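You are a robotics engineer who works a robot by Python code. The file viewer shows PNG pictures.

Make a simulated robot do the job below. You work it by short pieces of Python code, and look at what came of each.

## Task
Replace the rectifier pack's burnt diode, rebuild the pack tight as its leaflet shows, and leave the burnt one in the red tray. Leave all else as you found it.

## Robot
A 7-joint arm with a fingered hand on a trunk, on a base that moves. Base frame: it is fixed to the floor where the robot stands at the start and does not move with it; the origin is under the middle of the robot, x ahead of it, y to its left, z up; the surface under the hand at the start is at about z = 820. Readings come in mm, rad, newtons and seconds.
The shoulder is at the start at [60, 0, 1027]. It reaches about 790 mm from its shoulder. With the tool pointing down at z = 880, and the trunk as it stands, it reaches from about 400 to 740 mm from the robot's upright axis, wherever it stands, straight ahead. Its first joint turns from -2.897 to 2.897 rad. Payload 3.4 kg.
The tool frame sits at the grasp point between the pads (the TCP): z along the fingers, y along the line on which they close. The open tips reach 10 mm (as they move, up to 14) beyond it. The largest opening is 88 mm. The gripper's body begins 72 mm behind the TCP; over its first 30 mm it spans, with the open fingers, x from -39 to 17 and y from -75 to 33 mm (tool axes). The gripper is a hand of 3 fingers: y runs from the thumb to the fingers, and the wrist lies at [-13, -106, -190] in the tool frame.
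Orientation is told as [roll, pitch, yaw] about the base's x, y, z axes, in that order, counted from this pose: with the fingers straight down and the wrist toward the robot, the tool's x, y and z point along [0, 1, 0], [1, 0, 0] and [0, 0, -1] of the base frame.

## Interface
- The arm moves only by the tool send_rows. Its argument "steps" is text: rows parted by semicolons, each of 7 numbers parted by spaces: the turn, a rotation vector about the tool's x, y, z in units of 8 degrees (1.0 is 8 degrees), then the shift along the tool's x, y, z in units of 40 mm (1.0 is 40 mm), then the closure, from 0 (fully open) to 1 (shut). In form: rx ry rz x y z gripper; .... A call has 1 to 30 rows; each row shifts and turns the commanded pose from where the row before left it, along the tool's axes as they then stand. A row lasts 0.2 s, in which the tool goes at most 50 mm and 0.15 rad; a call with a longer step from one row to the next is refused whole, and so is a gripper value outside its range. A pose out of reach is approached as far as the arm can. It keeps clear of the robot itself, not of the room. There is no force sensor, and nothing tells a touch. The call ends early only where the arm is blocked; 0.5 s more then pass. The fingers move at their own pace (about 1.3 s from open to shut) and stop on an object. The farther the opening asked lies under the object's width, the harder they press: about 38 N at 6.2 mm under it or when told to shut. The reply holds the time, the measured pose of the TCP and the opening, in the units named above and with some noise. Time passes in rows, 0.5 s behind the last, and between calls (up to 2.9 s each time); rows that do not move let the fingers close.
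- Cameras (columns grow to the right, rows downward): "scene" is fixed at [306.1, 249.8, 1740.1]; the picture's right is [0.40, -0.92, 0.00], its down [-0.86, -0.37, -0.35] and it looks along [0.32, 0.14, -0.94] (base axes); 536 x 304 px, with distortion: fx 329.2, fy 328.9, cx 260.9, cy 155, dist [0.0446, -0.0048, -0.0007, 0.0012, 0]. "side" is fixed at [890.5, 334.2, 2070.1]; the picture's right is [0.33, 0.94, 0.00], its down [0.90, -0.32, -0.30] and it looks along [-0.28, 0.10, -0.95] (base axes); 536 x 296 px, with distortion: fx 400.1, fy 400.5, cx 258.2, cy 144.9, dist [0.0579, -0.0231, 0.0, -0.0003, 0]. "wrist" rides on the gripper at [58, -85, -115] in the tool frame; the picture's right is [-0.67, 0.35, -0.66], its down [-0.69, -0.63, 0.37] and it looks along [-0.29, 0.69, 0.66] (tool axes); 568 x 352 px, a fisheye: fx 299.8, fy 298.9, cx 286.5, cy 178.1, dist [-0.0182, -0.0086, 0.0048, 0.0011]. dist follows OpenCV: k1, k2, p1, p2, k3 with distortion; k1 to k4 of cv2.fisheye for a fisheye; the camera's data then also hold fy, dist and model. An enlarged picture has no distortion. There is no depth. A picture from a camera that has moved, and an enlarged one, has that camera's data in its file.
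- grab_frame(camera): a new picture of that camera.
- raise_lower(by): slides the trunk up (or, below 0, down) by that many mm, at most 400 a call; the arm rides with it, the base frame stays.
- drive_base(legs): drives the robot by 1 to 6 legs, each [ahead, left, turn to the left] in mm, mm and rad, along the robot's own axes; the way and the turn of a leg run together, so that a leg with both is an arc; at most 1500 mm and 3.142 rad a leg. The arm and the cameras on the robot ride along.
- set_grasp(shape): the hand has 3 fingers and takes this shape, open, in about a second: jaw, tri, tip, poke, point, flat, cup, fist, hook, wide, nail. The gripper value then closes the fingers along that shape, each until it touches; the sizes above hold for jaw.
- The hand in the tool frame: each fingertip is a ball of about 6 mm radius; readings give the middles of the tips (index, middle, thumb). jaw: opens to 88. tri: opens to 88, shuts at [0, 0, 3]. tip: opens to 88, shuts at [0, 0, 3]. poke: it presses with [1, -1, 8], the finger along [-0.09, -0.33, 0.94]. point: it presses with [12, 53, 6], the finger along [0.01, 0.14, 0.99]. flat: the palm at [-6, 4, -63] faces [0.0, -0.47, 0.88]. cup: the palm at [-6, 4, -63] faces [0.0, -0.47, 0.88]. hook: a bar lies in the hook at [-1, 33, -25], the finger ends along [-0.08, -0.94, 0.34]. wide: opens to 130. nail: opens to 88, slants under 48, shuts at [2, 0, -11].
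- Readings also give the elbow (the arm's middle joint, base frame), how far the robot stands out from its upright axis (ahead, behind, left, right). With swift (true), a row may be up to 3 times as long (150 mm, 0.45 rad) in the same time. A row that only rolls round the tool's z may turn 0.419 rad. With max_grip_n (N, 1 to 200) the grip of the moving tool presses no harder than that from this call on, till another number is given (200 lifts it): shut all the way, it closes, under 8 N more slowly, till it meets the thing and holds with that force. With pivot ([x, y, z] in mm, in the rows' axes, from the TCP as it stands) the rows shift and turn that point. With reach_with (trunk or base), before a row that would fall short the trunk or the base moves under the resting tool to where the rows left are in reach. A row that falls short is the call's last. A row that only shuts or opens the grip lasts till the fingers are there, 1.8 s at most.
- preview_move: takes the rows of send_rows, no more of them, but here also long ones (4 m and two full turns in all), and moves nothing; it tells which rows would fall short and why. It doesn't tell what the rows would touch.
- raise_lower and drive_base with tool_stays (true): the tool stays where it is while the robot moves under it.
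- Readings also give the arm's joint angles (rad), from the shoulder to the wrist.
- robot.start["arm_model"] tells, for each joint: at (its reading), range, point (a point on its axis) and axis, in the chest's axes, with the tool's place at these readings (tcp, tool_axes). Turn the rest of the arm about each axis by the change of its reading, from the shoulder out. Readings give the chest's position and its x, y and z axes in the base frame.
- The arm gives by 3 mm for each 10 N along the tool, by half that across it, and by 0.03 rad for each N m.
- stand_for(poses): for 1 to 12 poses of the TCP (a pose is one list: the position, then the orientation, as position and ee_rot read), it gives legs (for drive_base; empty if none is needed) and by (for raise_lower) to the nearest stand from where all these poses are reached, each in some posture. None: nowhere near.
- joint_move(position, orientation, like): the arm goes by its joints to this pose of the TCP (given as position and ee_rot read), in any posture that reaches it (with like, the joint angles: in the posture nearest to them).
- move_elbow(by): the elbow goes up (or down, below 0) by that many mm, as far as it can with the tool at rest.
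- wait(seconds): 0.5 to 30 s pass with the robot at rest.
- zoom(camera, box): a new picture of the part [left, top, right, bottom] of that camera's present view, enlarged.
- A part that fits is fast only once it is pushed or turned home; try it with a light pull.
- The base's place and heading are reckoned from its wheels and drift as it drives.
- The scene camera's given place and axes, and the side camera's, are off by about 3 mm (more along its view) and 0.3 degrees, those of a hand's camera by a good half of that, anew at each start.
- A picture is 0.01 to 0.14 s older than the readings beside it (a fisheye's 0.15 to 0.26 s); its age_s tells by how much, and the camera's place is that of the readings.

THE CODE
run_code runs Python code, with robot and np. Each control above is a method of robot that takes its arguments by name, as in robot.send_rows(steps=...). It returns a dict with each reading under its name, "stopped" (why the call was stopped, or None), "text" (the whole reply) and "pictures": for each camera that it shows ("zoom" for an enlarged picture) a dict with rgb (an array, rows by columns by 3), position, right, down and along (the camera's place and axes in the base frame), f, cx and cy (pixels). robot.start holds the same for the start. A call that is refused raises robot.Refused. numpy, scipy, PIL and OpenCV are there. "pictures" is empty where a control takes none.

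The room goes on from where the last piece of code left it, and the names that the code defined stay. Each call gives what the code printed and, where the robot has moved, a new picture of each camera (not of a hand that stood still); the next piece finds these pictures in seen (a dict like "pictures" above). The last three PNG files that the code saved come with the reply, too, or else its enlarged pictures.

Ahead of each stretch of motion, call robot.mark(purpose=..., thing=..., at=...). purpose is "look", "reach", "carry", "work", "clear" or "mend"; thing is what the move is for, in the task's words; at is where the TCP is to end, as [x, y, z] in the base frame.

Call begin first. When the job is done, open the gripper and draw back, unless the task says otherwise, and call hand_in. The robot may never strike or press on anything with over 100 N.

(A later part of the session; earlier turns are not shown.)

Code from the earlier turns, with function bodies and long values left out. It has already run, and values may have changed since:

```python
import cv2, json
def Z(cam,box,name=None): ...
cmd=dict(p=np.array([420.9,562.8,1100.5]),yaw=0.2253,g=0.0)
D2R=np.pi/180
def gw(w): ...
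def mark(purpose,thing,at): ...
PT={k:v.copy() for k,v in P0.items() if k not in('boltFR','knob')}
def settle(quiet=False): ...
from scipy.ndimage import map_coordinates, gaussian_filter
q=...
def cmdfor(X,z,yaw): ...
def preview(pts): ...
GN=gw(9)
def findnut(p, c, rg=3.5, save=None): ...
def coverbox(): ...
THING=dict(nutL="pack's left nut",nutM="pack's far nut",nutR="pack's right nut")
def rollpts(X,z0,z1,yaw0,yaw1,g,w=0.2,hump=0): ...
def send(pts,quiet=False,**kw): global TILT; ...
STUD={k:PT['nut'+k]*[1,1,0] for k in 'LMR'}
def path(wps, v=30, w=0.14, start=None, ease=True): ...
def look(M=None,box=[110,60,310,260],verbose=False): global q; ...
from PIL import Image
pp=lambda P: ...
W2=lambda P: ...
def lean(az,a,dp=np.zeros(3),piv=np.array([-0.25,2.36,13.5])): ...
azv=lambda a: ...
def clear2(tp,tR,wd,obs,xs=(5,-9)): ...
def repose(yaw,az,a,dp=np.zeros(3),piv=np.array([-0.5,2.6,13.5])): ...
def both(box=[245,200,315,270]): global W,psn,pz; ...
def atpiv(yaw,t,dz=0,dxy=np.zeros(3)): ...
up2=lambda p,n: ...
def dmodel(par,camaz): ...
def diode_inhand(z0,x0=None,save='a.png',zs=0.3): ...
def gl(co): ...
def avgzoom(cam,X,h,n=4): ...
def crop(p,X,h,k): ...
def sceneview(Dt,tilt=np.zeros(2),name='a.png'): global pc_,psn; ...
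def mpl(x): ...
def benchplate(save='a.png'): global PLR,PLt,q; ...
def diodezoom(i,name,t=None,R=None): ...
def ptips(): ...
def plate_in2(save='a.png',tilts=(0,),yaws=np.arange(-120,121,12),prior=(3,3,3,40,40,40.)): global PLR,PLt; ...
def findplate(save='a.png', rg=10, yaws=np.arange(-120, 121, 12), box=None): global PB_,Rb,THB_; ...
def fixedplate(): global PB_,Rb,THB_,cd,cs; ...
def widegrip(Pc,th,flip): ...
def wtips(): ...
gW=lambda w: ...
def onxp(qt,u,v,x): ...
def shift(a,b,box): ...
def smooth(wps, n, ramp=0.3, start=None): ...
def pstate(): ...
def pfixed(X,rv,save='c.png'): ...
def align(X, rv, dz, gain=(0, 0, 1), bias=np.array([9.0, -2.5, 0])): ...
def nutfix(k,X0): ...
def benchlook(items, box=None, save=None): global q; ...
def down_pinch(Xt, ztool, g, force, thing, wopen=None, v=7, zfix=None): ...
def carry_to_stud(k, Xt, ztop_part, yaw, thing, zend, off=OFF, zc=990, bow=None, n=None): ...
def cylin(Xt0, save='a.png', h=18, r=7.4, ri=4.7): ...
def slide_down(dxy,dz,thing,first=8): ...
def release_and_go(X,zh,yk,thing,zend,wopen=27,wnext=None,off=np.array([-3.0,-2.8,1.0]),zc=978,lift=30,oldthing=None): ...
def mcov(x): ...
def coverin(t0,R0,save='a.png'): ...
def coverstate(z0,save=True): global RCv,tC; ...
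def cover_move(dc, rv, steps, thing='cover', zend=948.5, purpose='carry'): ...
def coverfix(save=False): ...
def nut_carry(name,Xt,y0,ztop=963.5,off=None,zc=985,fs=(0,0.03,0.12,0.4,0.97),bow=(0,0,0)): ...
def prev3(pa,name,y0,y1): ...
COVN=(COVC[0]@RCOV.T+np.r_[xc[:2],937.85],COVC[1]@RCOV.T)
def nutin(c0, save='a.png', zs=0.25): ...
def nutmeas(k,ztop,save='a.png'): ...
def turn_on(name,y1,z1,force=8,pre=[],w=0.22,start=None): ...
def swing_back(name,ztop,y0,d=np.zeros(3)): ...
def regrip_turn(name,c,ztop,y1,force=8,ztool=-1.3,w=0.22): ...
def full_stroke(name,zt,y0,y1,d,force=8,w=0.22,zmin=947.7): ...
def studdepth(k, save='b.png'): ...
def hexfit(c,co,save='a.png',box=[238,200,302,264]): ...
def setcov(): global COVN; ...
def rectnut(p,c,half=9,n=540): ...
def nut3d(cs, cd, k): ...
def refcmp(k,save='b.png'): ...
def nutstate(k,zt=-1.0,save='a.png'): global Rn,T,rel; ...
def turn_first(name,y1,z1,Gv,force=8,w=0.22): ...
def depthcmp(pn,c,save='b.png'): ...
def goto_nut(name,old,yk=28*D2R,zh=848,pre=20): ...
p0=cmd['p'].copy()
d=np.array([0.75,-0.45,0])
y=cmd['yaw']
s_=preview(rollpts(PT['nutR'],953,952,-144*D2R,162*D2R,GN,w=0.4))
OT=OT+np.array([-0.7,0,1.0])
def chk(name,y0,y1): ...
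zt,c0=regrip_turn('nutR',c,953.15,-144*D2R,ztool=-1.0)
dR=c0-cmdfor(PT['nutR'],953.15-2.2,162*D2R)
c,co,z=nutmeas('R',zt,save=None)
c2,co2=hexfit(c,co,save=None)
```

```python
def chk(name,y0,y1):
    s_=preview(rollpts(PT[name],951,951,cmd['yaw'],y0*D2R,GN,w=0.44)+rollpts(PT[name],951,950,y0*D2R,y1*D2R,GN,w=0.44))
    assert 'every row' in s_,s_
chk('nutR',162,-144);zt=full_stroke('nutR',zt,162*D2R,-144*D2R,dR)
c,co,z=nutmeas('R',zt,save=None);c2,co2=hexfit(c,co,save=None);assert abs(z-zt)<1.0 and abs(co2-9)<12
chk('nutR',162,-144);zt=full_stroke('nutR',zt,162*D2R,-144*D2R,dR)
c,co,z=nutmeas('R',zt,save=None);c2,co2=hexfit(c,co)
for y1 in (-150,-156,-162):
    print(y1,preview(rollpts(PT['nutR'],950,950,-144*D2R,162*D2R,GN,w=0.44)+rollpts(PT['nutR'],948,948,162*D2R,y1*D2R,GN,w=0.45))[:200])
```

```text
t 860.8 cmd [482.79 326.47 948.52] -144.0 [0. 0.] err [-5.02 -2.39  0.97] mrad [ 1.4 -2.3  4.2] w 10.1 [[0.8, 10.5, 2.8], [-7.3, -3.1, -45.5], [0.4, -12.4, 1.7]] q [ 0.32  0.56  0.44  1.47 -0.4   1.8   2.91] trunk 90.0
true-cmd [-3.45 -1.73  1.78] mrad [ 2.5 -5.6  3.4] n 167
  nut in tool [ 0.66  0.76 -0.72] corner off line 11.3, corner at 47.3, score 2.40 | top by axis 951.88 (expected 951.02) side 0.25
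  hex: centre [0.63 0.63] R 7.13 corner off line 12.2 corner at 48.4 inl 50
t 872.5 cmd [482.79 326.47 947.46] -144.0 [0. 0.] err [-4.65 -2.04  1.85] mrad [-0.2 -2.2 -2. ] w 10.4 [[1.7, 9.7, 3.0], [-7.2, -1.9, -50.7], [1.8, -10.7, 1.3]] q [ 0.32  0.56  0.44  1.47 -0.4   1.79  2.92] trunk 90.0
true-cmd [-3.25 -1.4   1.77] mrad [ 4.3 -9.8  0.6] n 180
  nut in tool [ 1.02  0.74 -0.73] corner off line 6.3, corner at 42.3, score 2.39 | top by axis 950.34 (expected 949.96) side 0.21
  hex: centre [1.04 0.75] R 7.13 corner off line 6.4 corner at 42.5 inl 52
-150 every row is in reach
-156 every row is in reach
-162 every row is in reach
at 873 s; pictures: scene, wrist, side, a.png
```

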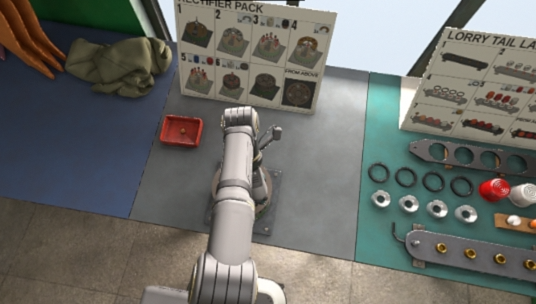

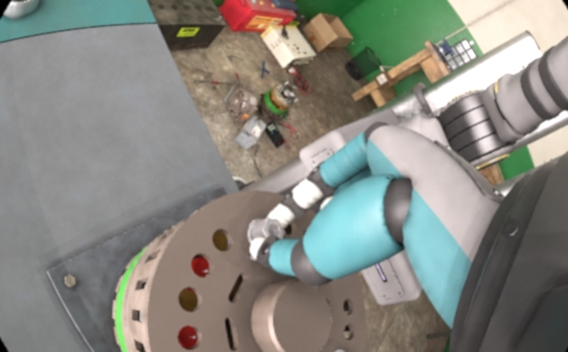

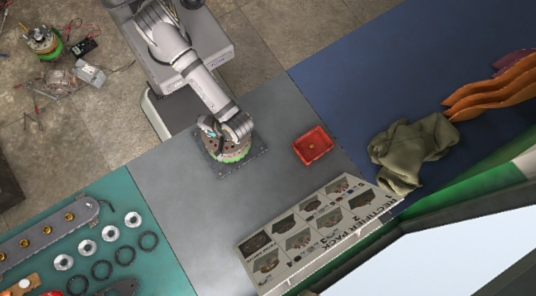

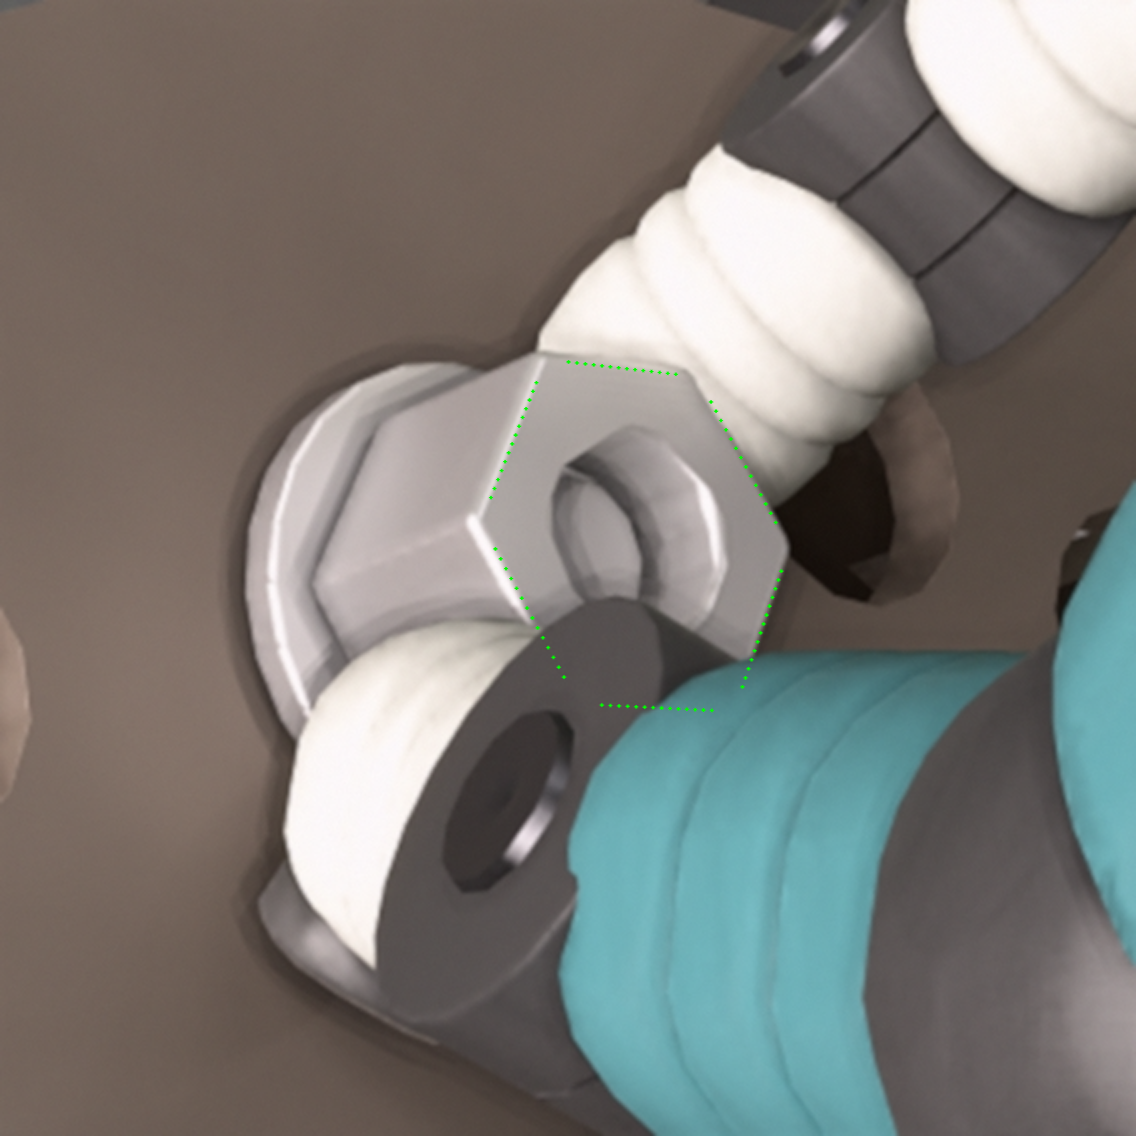

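```python
chk('nutR',162,-152)
zt=full_stroke('nutR',950.0,162*D2R,-152*D2R,dR,force=13,w=0.2,zmin=947.5)
c,co,z=nutmeas('R',949.3,save=None);c2,co2=hexfit(c,co)
```

```text
t 886.0 cmd [482.84 326.45 947.2 ] -152.0 [0. 0.] err [-5.94  1.18  1.16] mrad [ 2.1  0.9 -4.2] w 9.0 [[1.3, 9.0, 3.2], [-6.9, -2.6, -49.0], [0.2, -11.1, 1.1]] q [ 0.28  0.58  0.37  1.42 -0.3   1.82  3.  ] trunk 90.0
true-cmd [-4.94  1.02  1.73] mrad [ 3.5 -3.1 -3.1] n 166
  nut in tool [ 4.01  0.35 -0.37] corner off line -25.6, corner at 2.4, score 2.43 | top by axis 949.73 (expected 949.30) side 0.30
  hex: centre [3.99 0.47] R 7.15 corner off line -23.2 corner at 4.7 inl 50
at 886 s; pictures: scene, wrist, side, a.png
```

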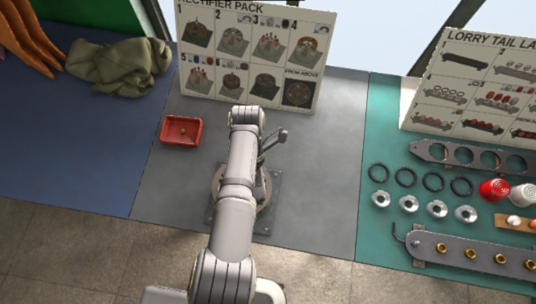

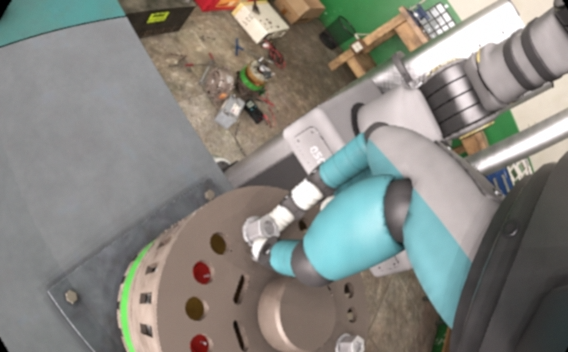

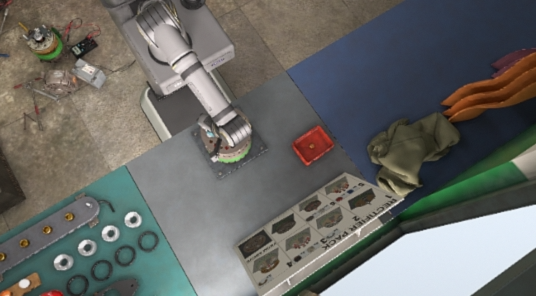

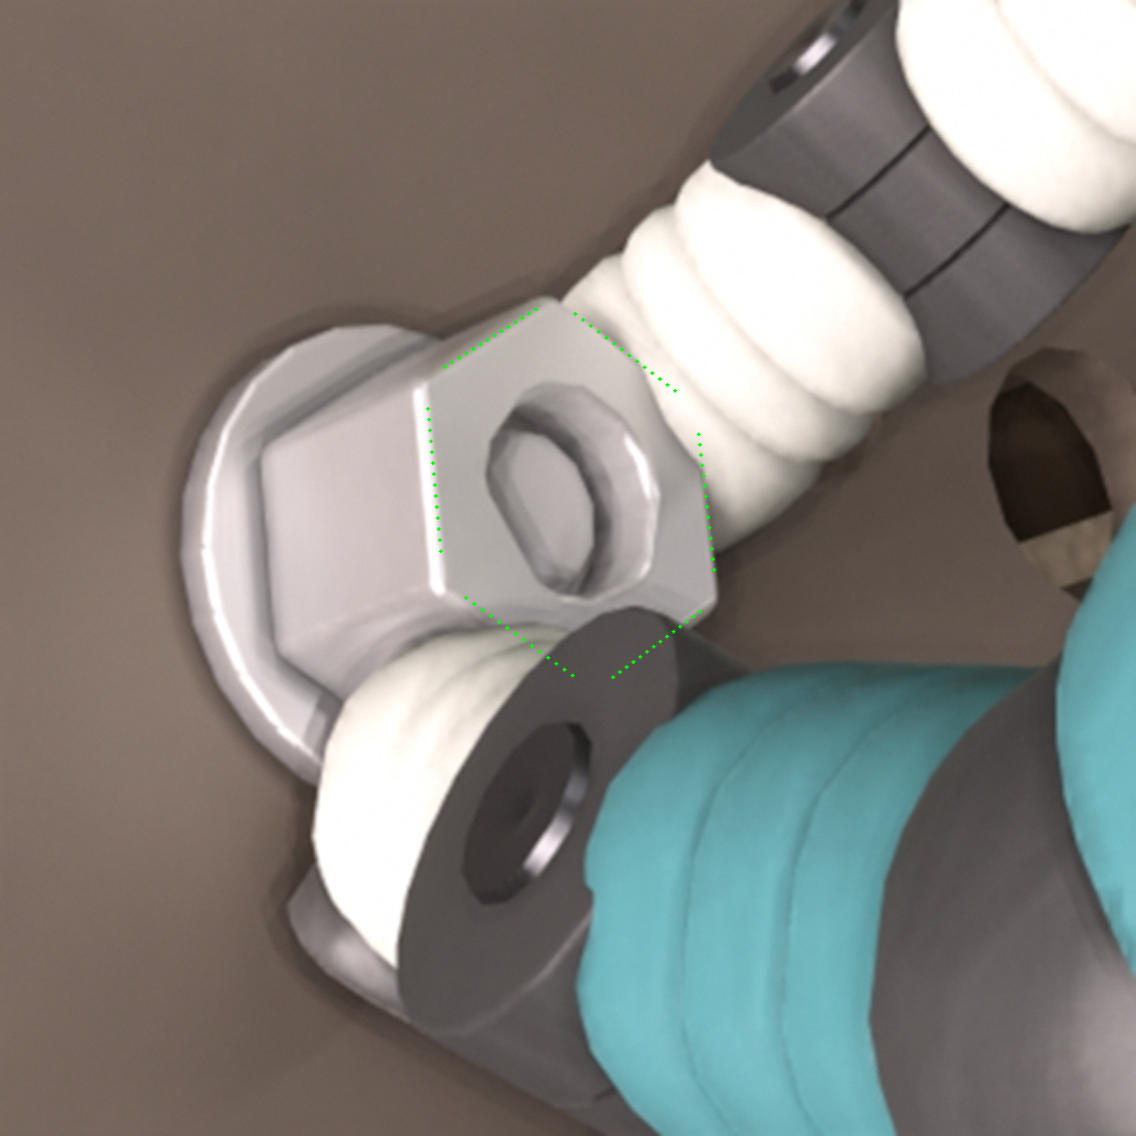

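```python
mark('clear',THING['nutR'],cmd['p']);send([(cmd['p'].copy(),cmd['yaw'],gw(24))],quiet=True);settle()
look(M=COVN,box=coverbox());ce=q['tR'].T@(np.r_[STUD['R'][:2],949.2]-q['tp']);print(ce)
pn=Z('wrist',[238,200,302,264]);c,rel,s=findnut(pn,ce,rg=2.5);print(c,rel,s);c2,co2=hexfit(c,rel%60-30)
depthcmp(pn,c2)
p0=cmd['p'].copy();y0=cmd['yaw'];g=gw(24)
PEND=np.array([470.,300.,1075.])
def retreat(PEND,yend):
    f=lambda s:y0+(yend-y0)*s
    pa=path([(p0,f(0.1),g),(p0+[0,0,14],f(0.2),g,9),(p0+[0,0,40],f(0.36),gw(45),18),(p0*0.45+PEND*0.55+[0,0,14],f(0.7),0.0),(PEND,yend,0.0)],v=30,w=0.143)
    return pa
for PE,ye in [([470,270,1070],-20),([450,220,1060],-15),([500,200,1050],-10)]:
    pa=retreat(np.array(PE,float),ye*D2R);print(PE,len(pa),preview(pa))
```

```text
t 888.2 cmd [482.84 326.45 947.2 ] -152.0 [0. 0.] err [-4.29 -1.78 -0.02] mrad [ 0.9 -0.8  0.1] w 24.9 [[-0.2, 17.7, 2.7], [-7.3, -3.0, -40.0], [0.2, -18.3, 1.9]] q [ 0.29  0.58  0.37  1.42 -0.31  1.82  3.  ] trunk 90.0
true-cmd [-3.72 -1.13  1.39] mrad [ 1.9 -2.1  0.6] n 165
[ 1.49 -0.06 -0.61]
[ 1.48  0.5  -0.61] 9.268310895286461 2.995601156437644
  hex: centre [1.52 0.71] R 7.12 corner off line -23.1 corner at 4.9 inl 61
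stud edge 0.52 dark ring 0.75
stud edge 0.52 dark ring 0.68
[470, 270, 1070] 18 every row is in reach
[450, 220, 1060] 18 every row is in reach
[500, 200, 1050] 19 every row is in reach
at 888 s; pictures: scene, wrist, side, a.png, b.png
```

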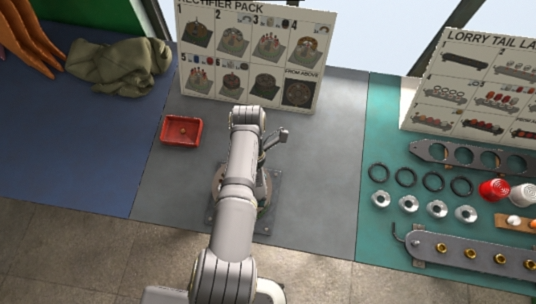

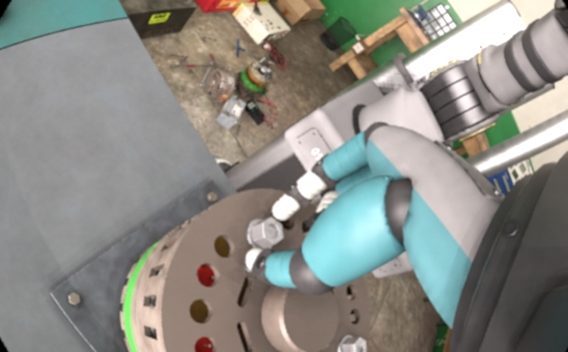

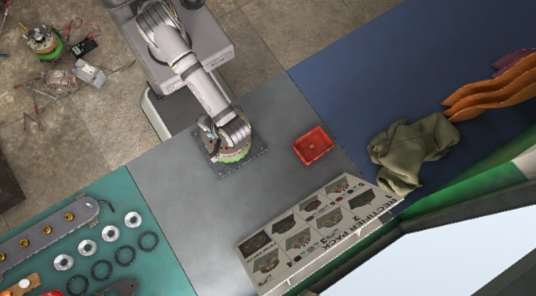

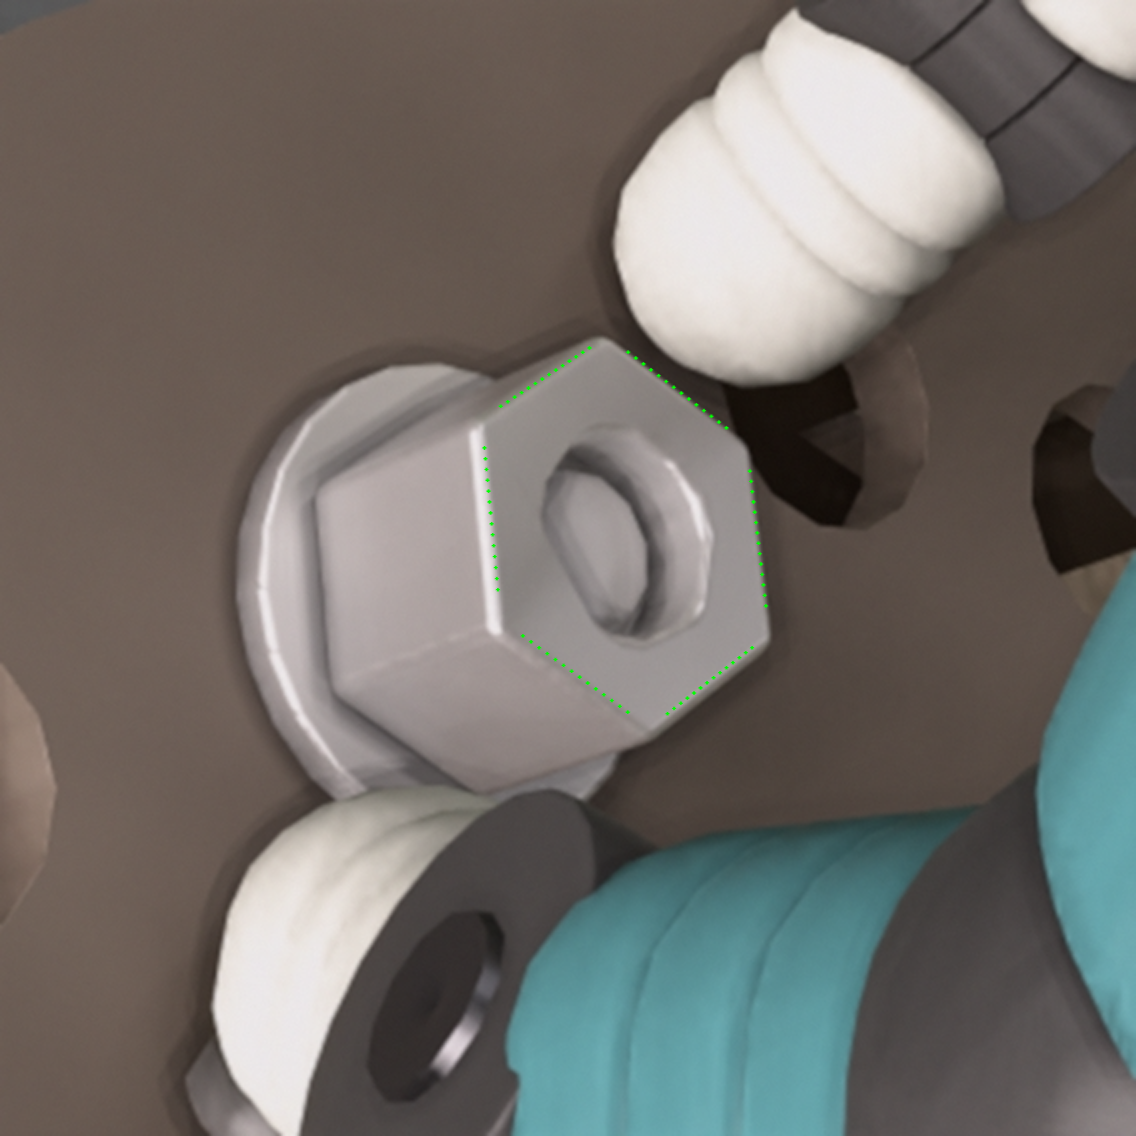

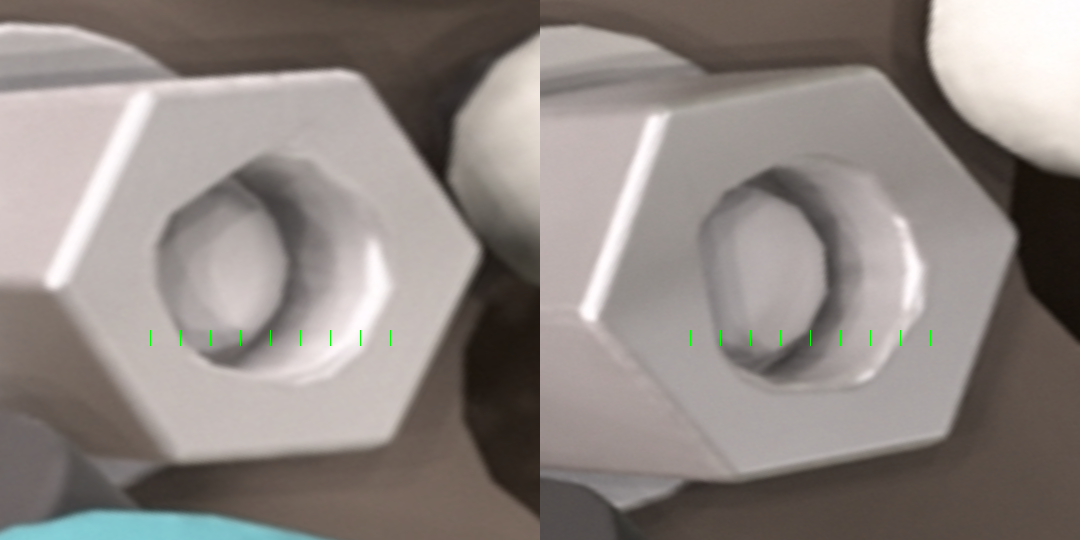

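```python
PE=np.array([465.,205,1055]);pa=retreat(PE,-15*D2R);s_=preview(pa);print(s_);assert 'every row' in s_
mark('clear','rectifier pack',PE);send(pa,quiet=True);settle()
xc=coverfix('c.png')
Image.fromarray(np.hstack([refcmp(k,None) for k in 'LMR'])).save('b.png')
a=Z('scene',[140,90,340,250]);b=Z('side',[180,80,360,240])
Image.fromarray(np.vstack([cv2.resize(x['rgb'],None,fx=2,fy=2,interpolation=cv2.INTER_CUBIC) for x in (a,b)])).save('a.png')
```

```text
every row is in reach
t 893.4 cmd [ 465.  205. 1055.] -15.0 [0. 0.] err [-4.29 -0.88 -0.59] mrad [ 2.4 -0.7  1.5] w 82.2 [[-0.3, 49.3, 2.4], [-7.3, -3.0, -40.0], [-0.2, -49.4, 1.4]] q [ 0.15 -0.35 -0.3   2.14 -0.18  0.7   0.12] trunk 90.0
multifit [483.42 372.64 937.91  -2.45  -2.66  -0.99] [(462, 480), (449, 480)] med 0.25
cover: centre [ 0.11 -0.92  0.21] rot [-2.45 -2.66 -0.99]
L start off stud [-0.07  0.1 ] top 950.17 corner at 43.2
L now off stud [-0.16  0.04] top 949.82 corner at 59.0
M start off stud [-0.22 -0.14] top 950.01 corner at 42.7
M now off stud [-0.29 -0.2 ] top 949.88 corner at 8.3
R start off stud [-0.01 -0.26] top 950.46 corner at 44.4
R now off stud [-0.05 -0.24] top 950.33 corner at 5.3
at 893 s; pictures: scene, wrist, side, c.png, b.png, a.png
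```

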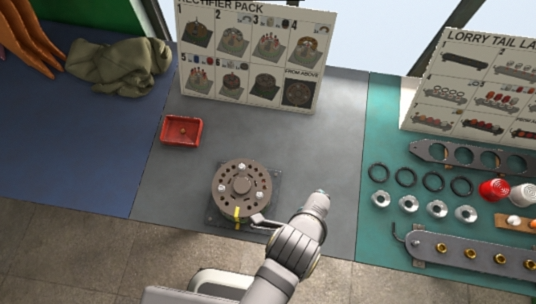

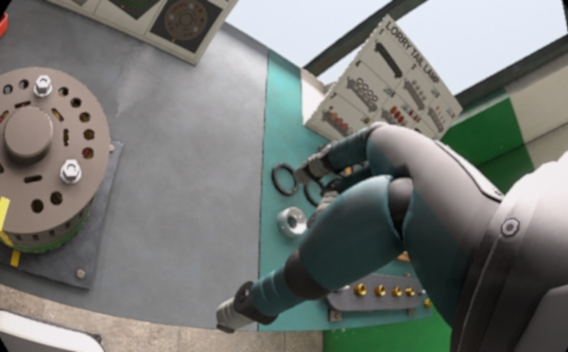

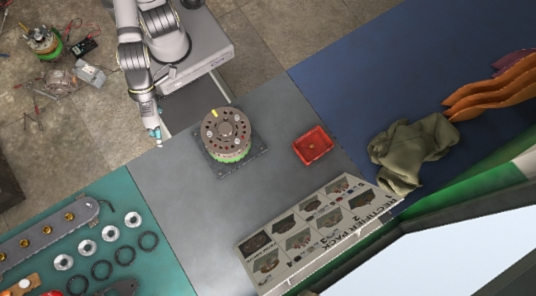

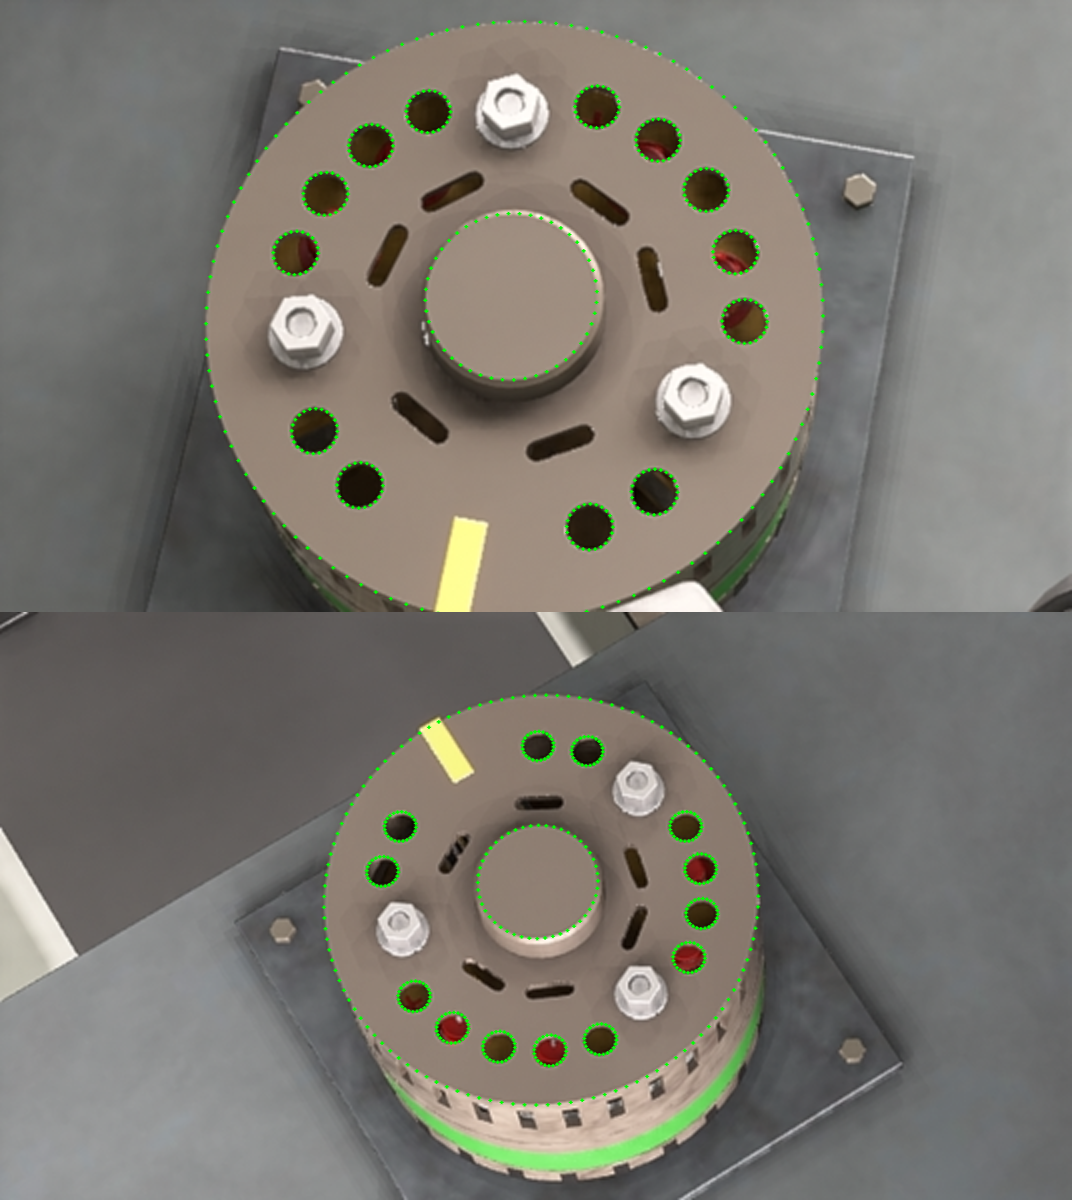

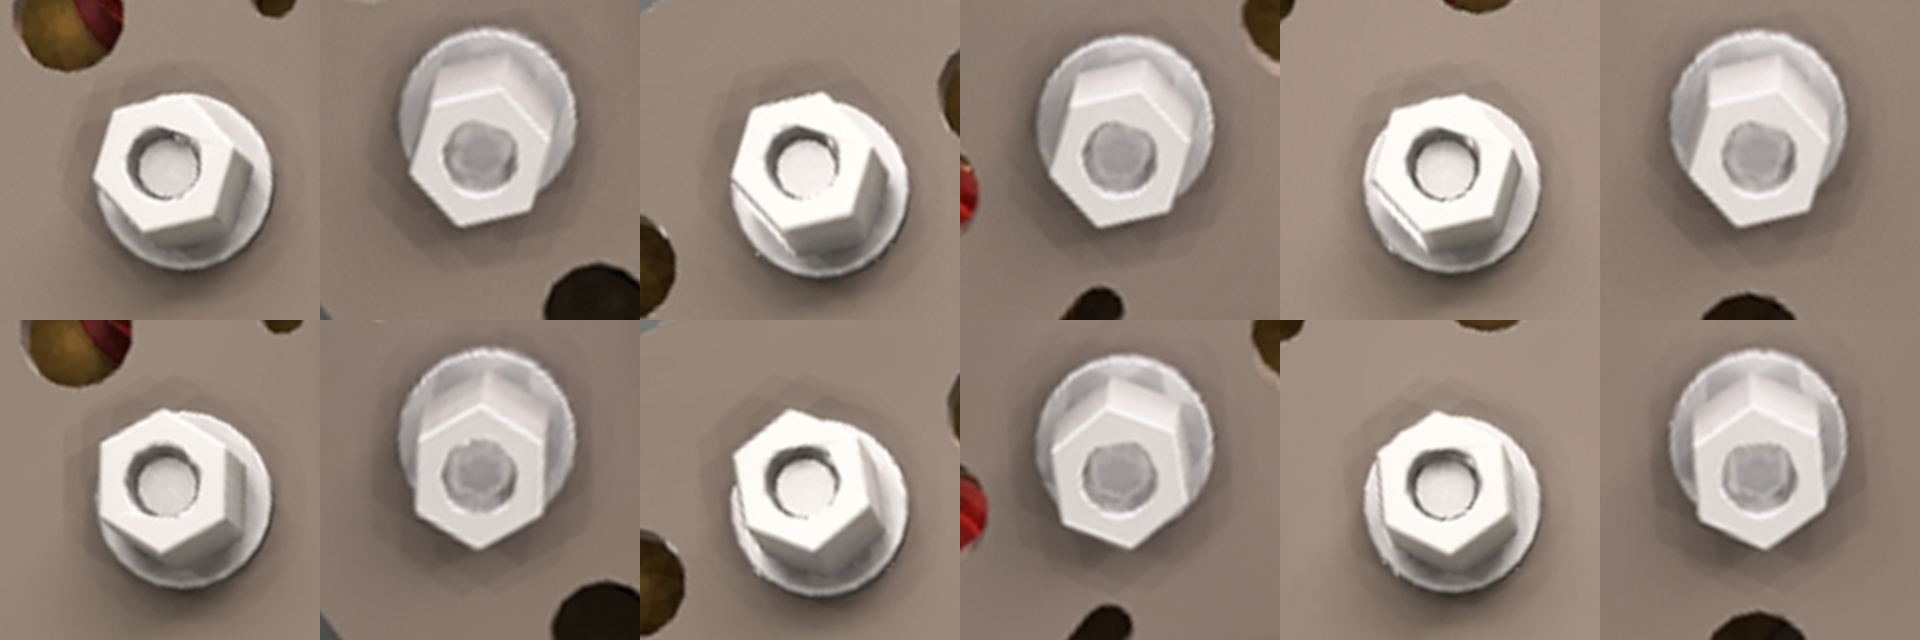

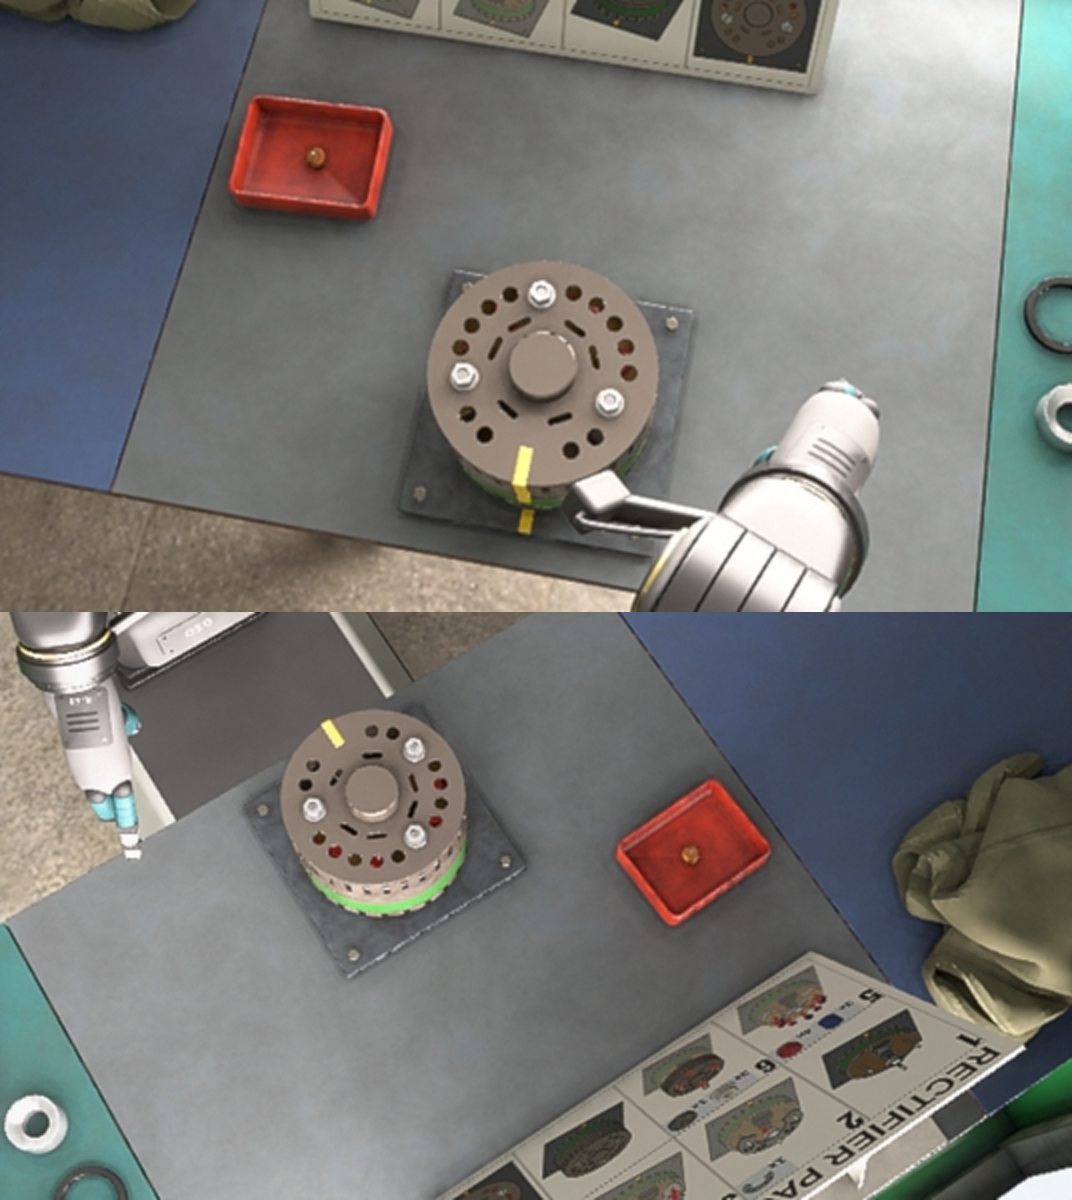

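```python
rows=[]
for cam in ('scene','side'):
    a=robot.start['pictures'][cam]['rgb'];b=robot.grab_frame(camera=cam)['pictures'][cam]['rgb']
    A=gaussian_filter(a.astype(float),(0.8,0.8,0));Bq=gaussian_filter(b.astype(float),(0.8,0.8,0));Bq*=np.median(A,axis=(0,1))/np.median(Bq,axis=(0,1))
    df=np.clip(np.abs(A-Bq).max(-1)*4,0,255).astype(np.uint8)
    rows.append(np.hstack([a,b,np.repeat(df[...,None],3,-1)]))
Image.fromarray(np.vstack(rows)).save('a.png')
```

```text
at 893 s; pictures: a.png
```

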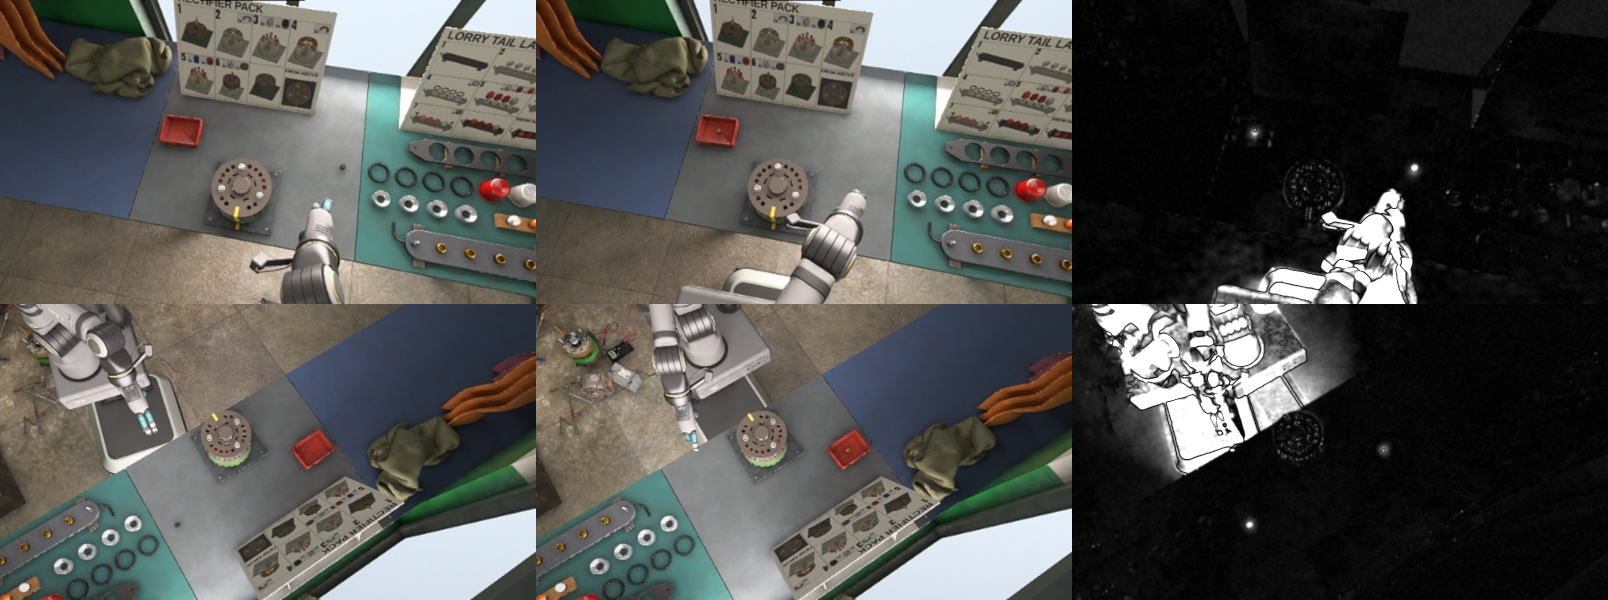

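Request:
hand_in()

```text
Handed in.
```

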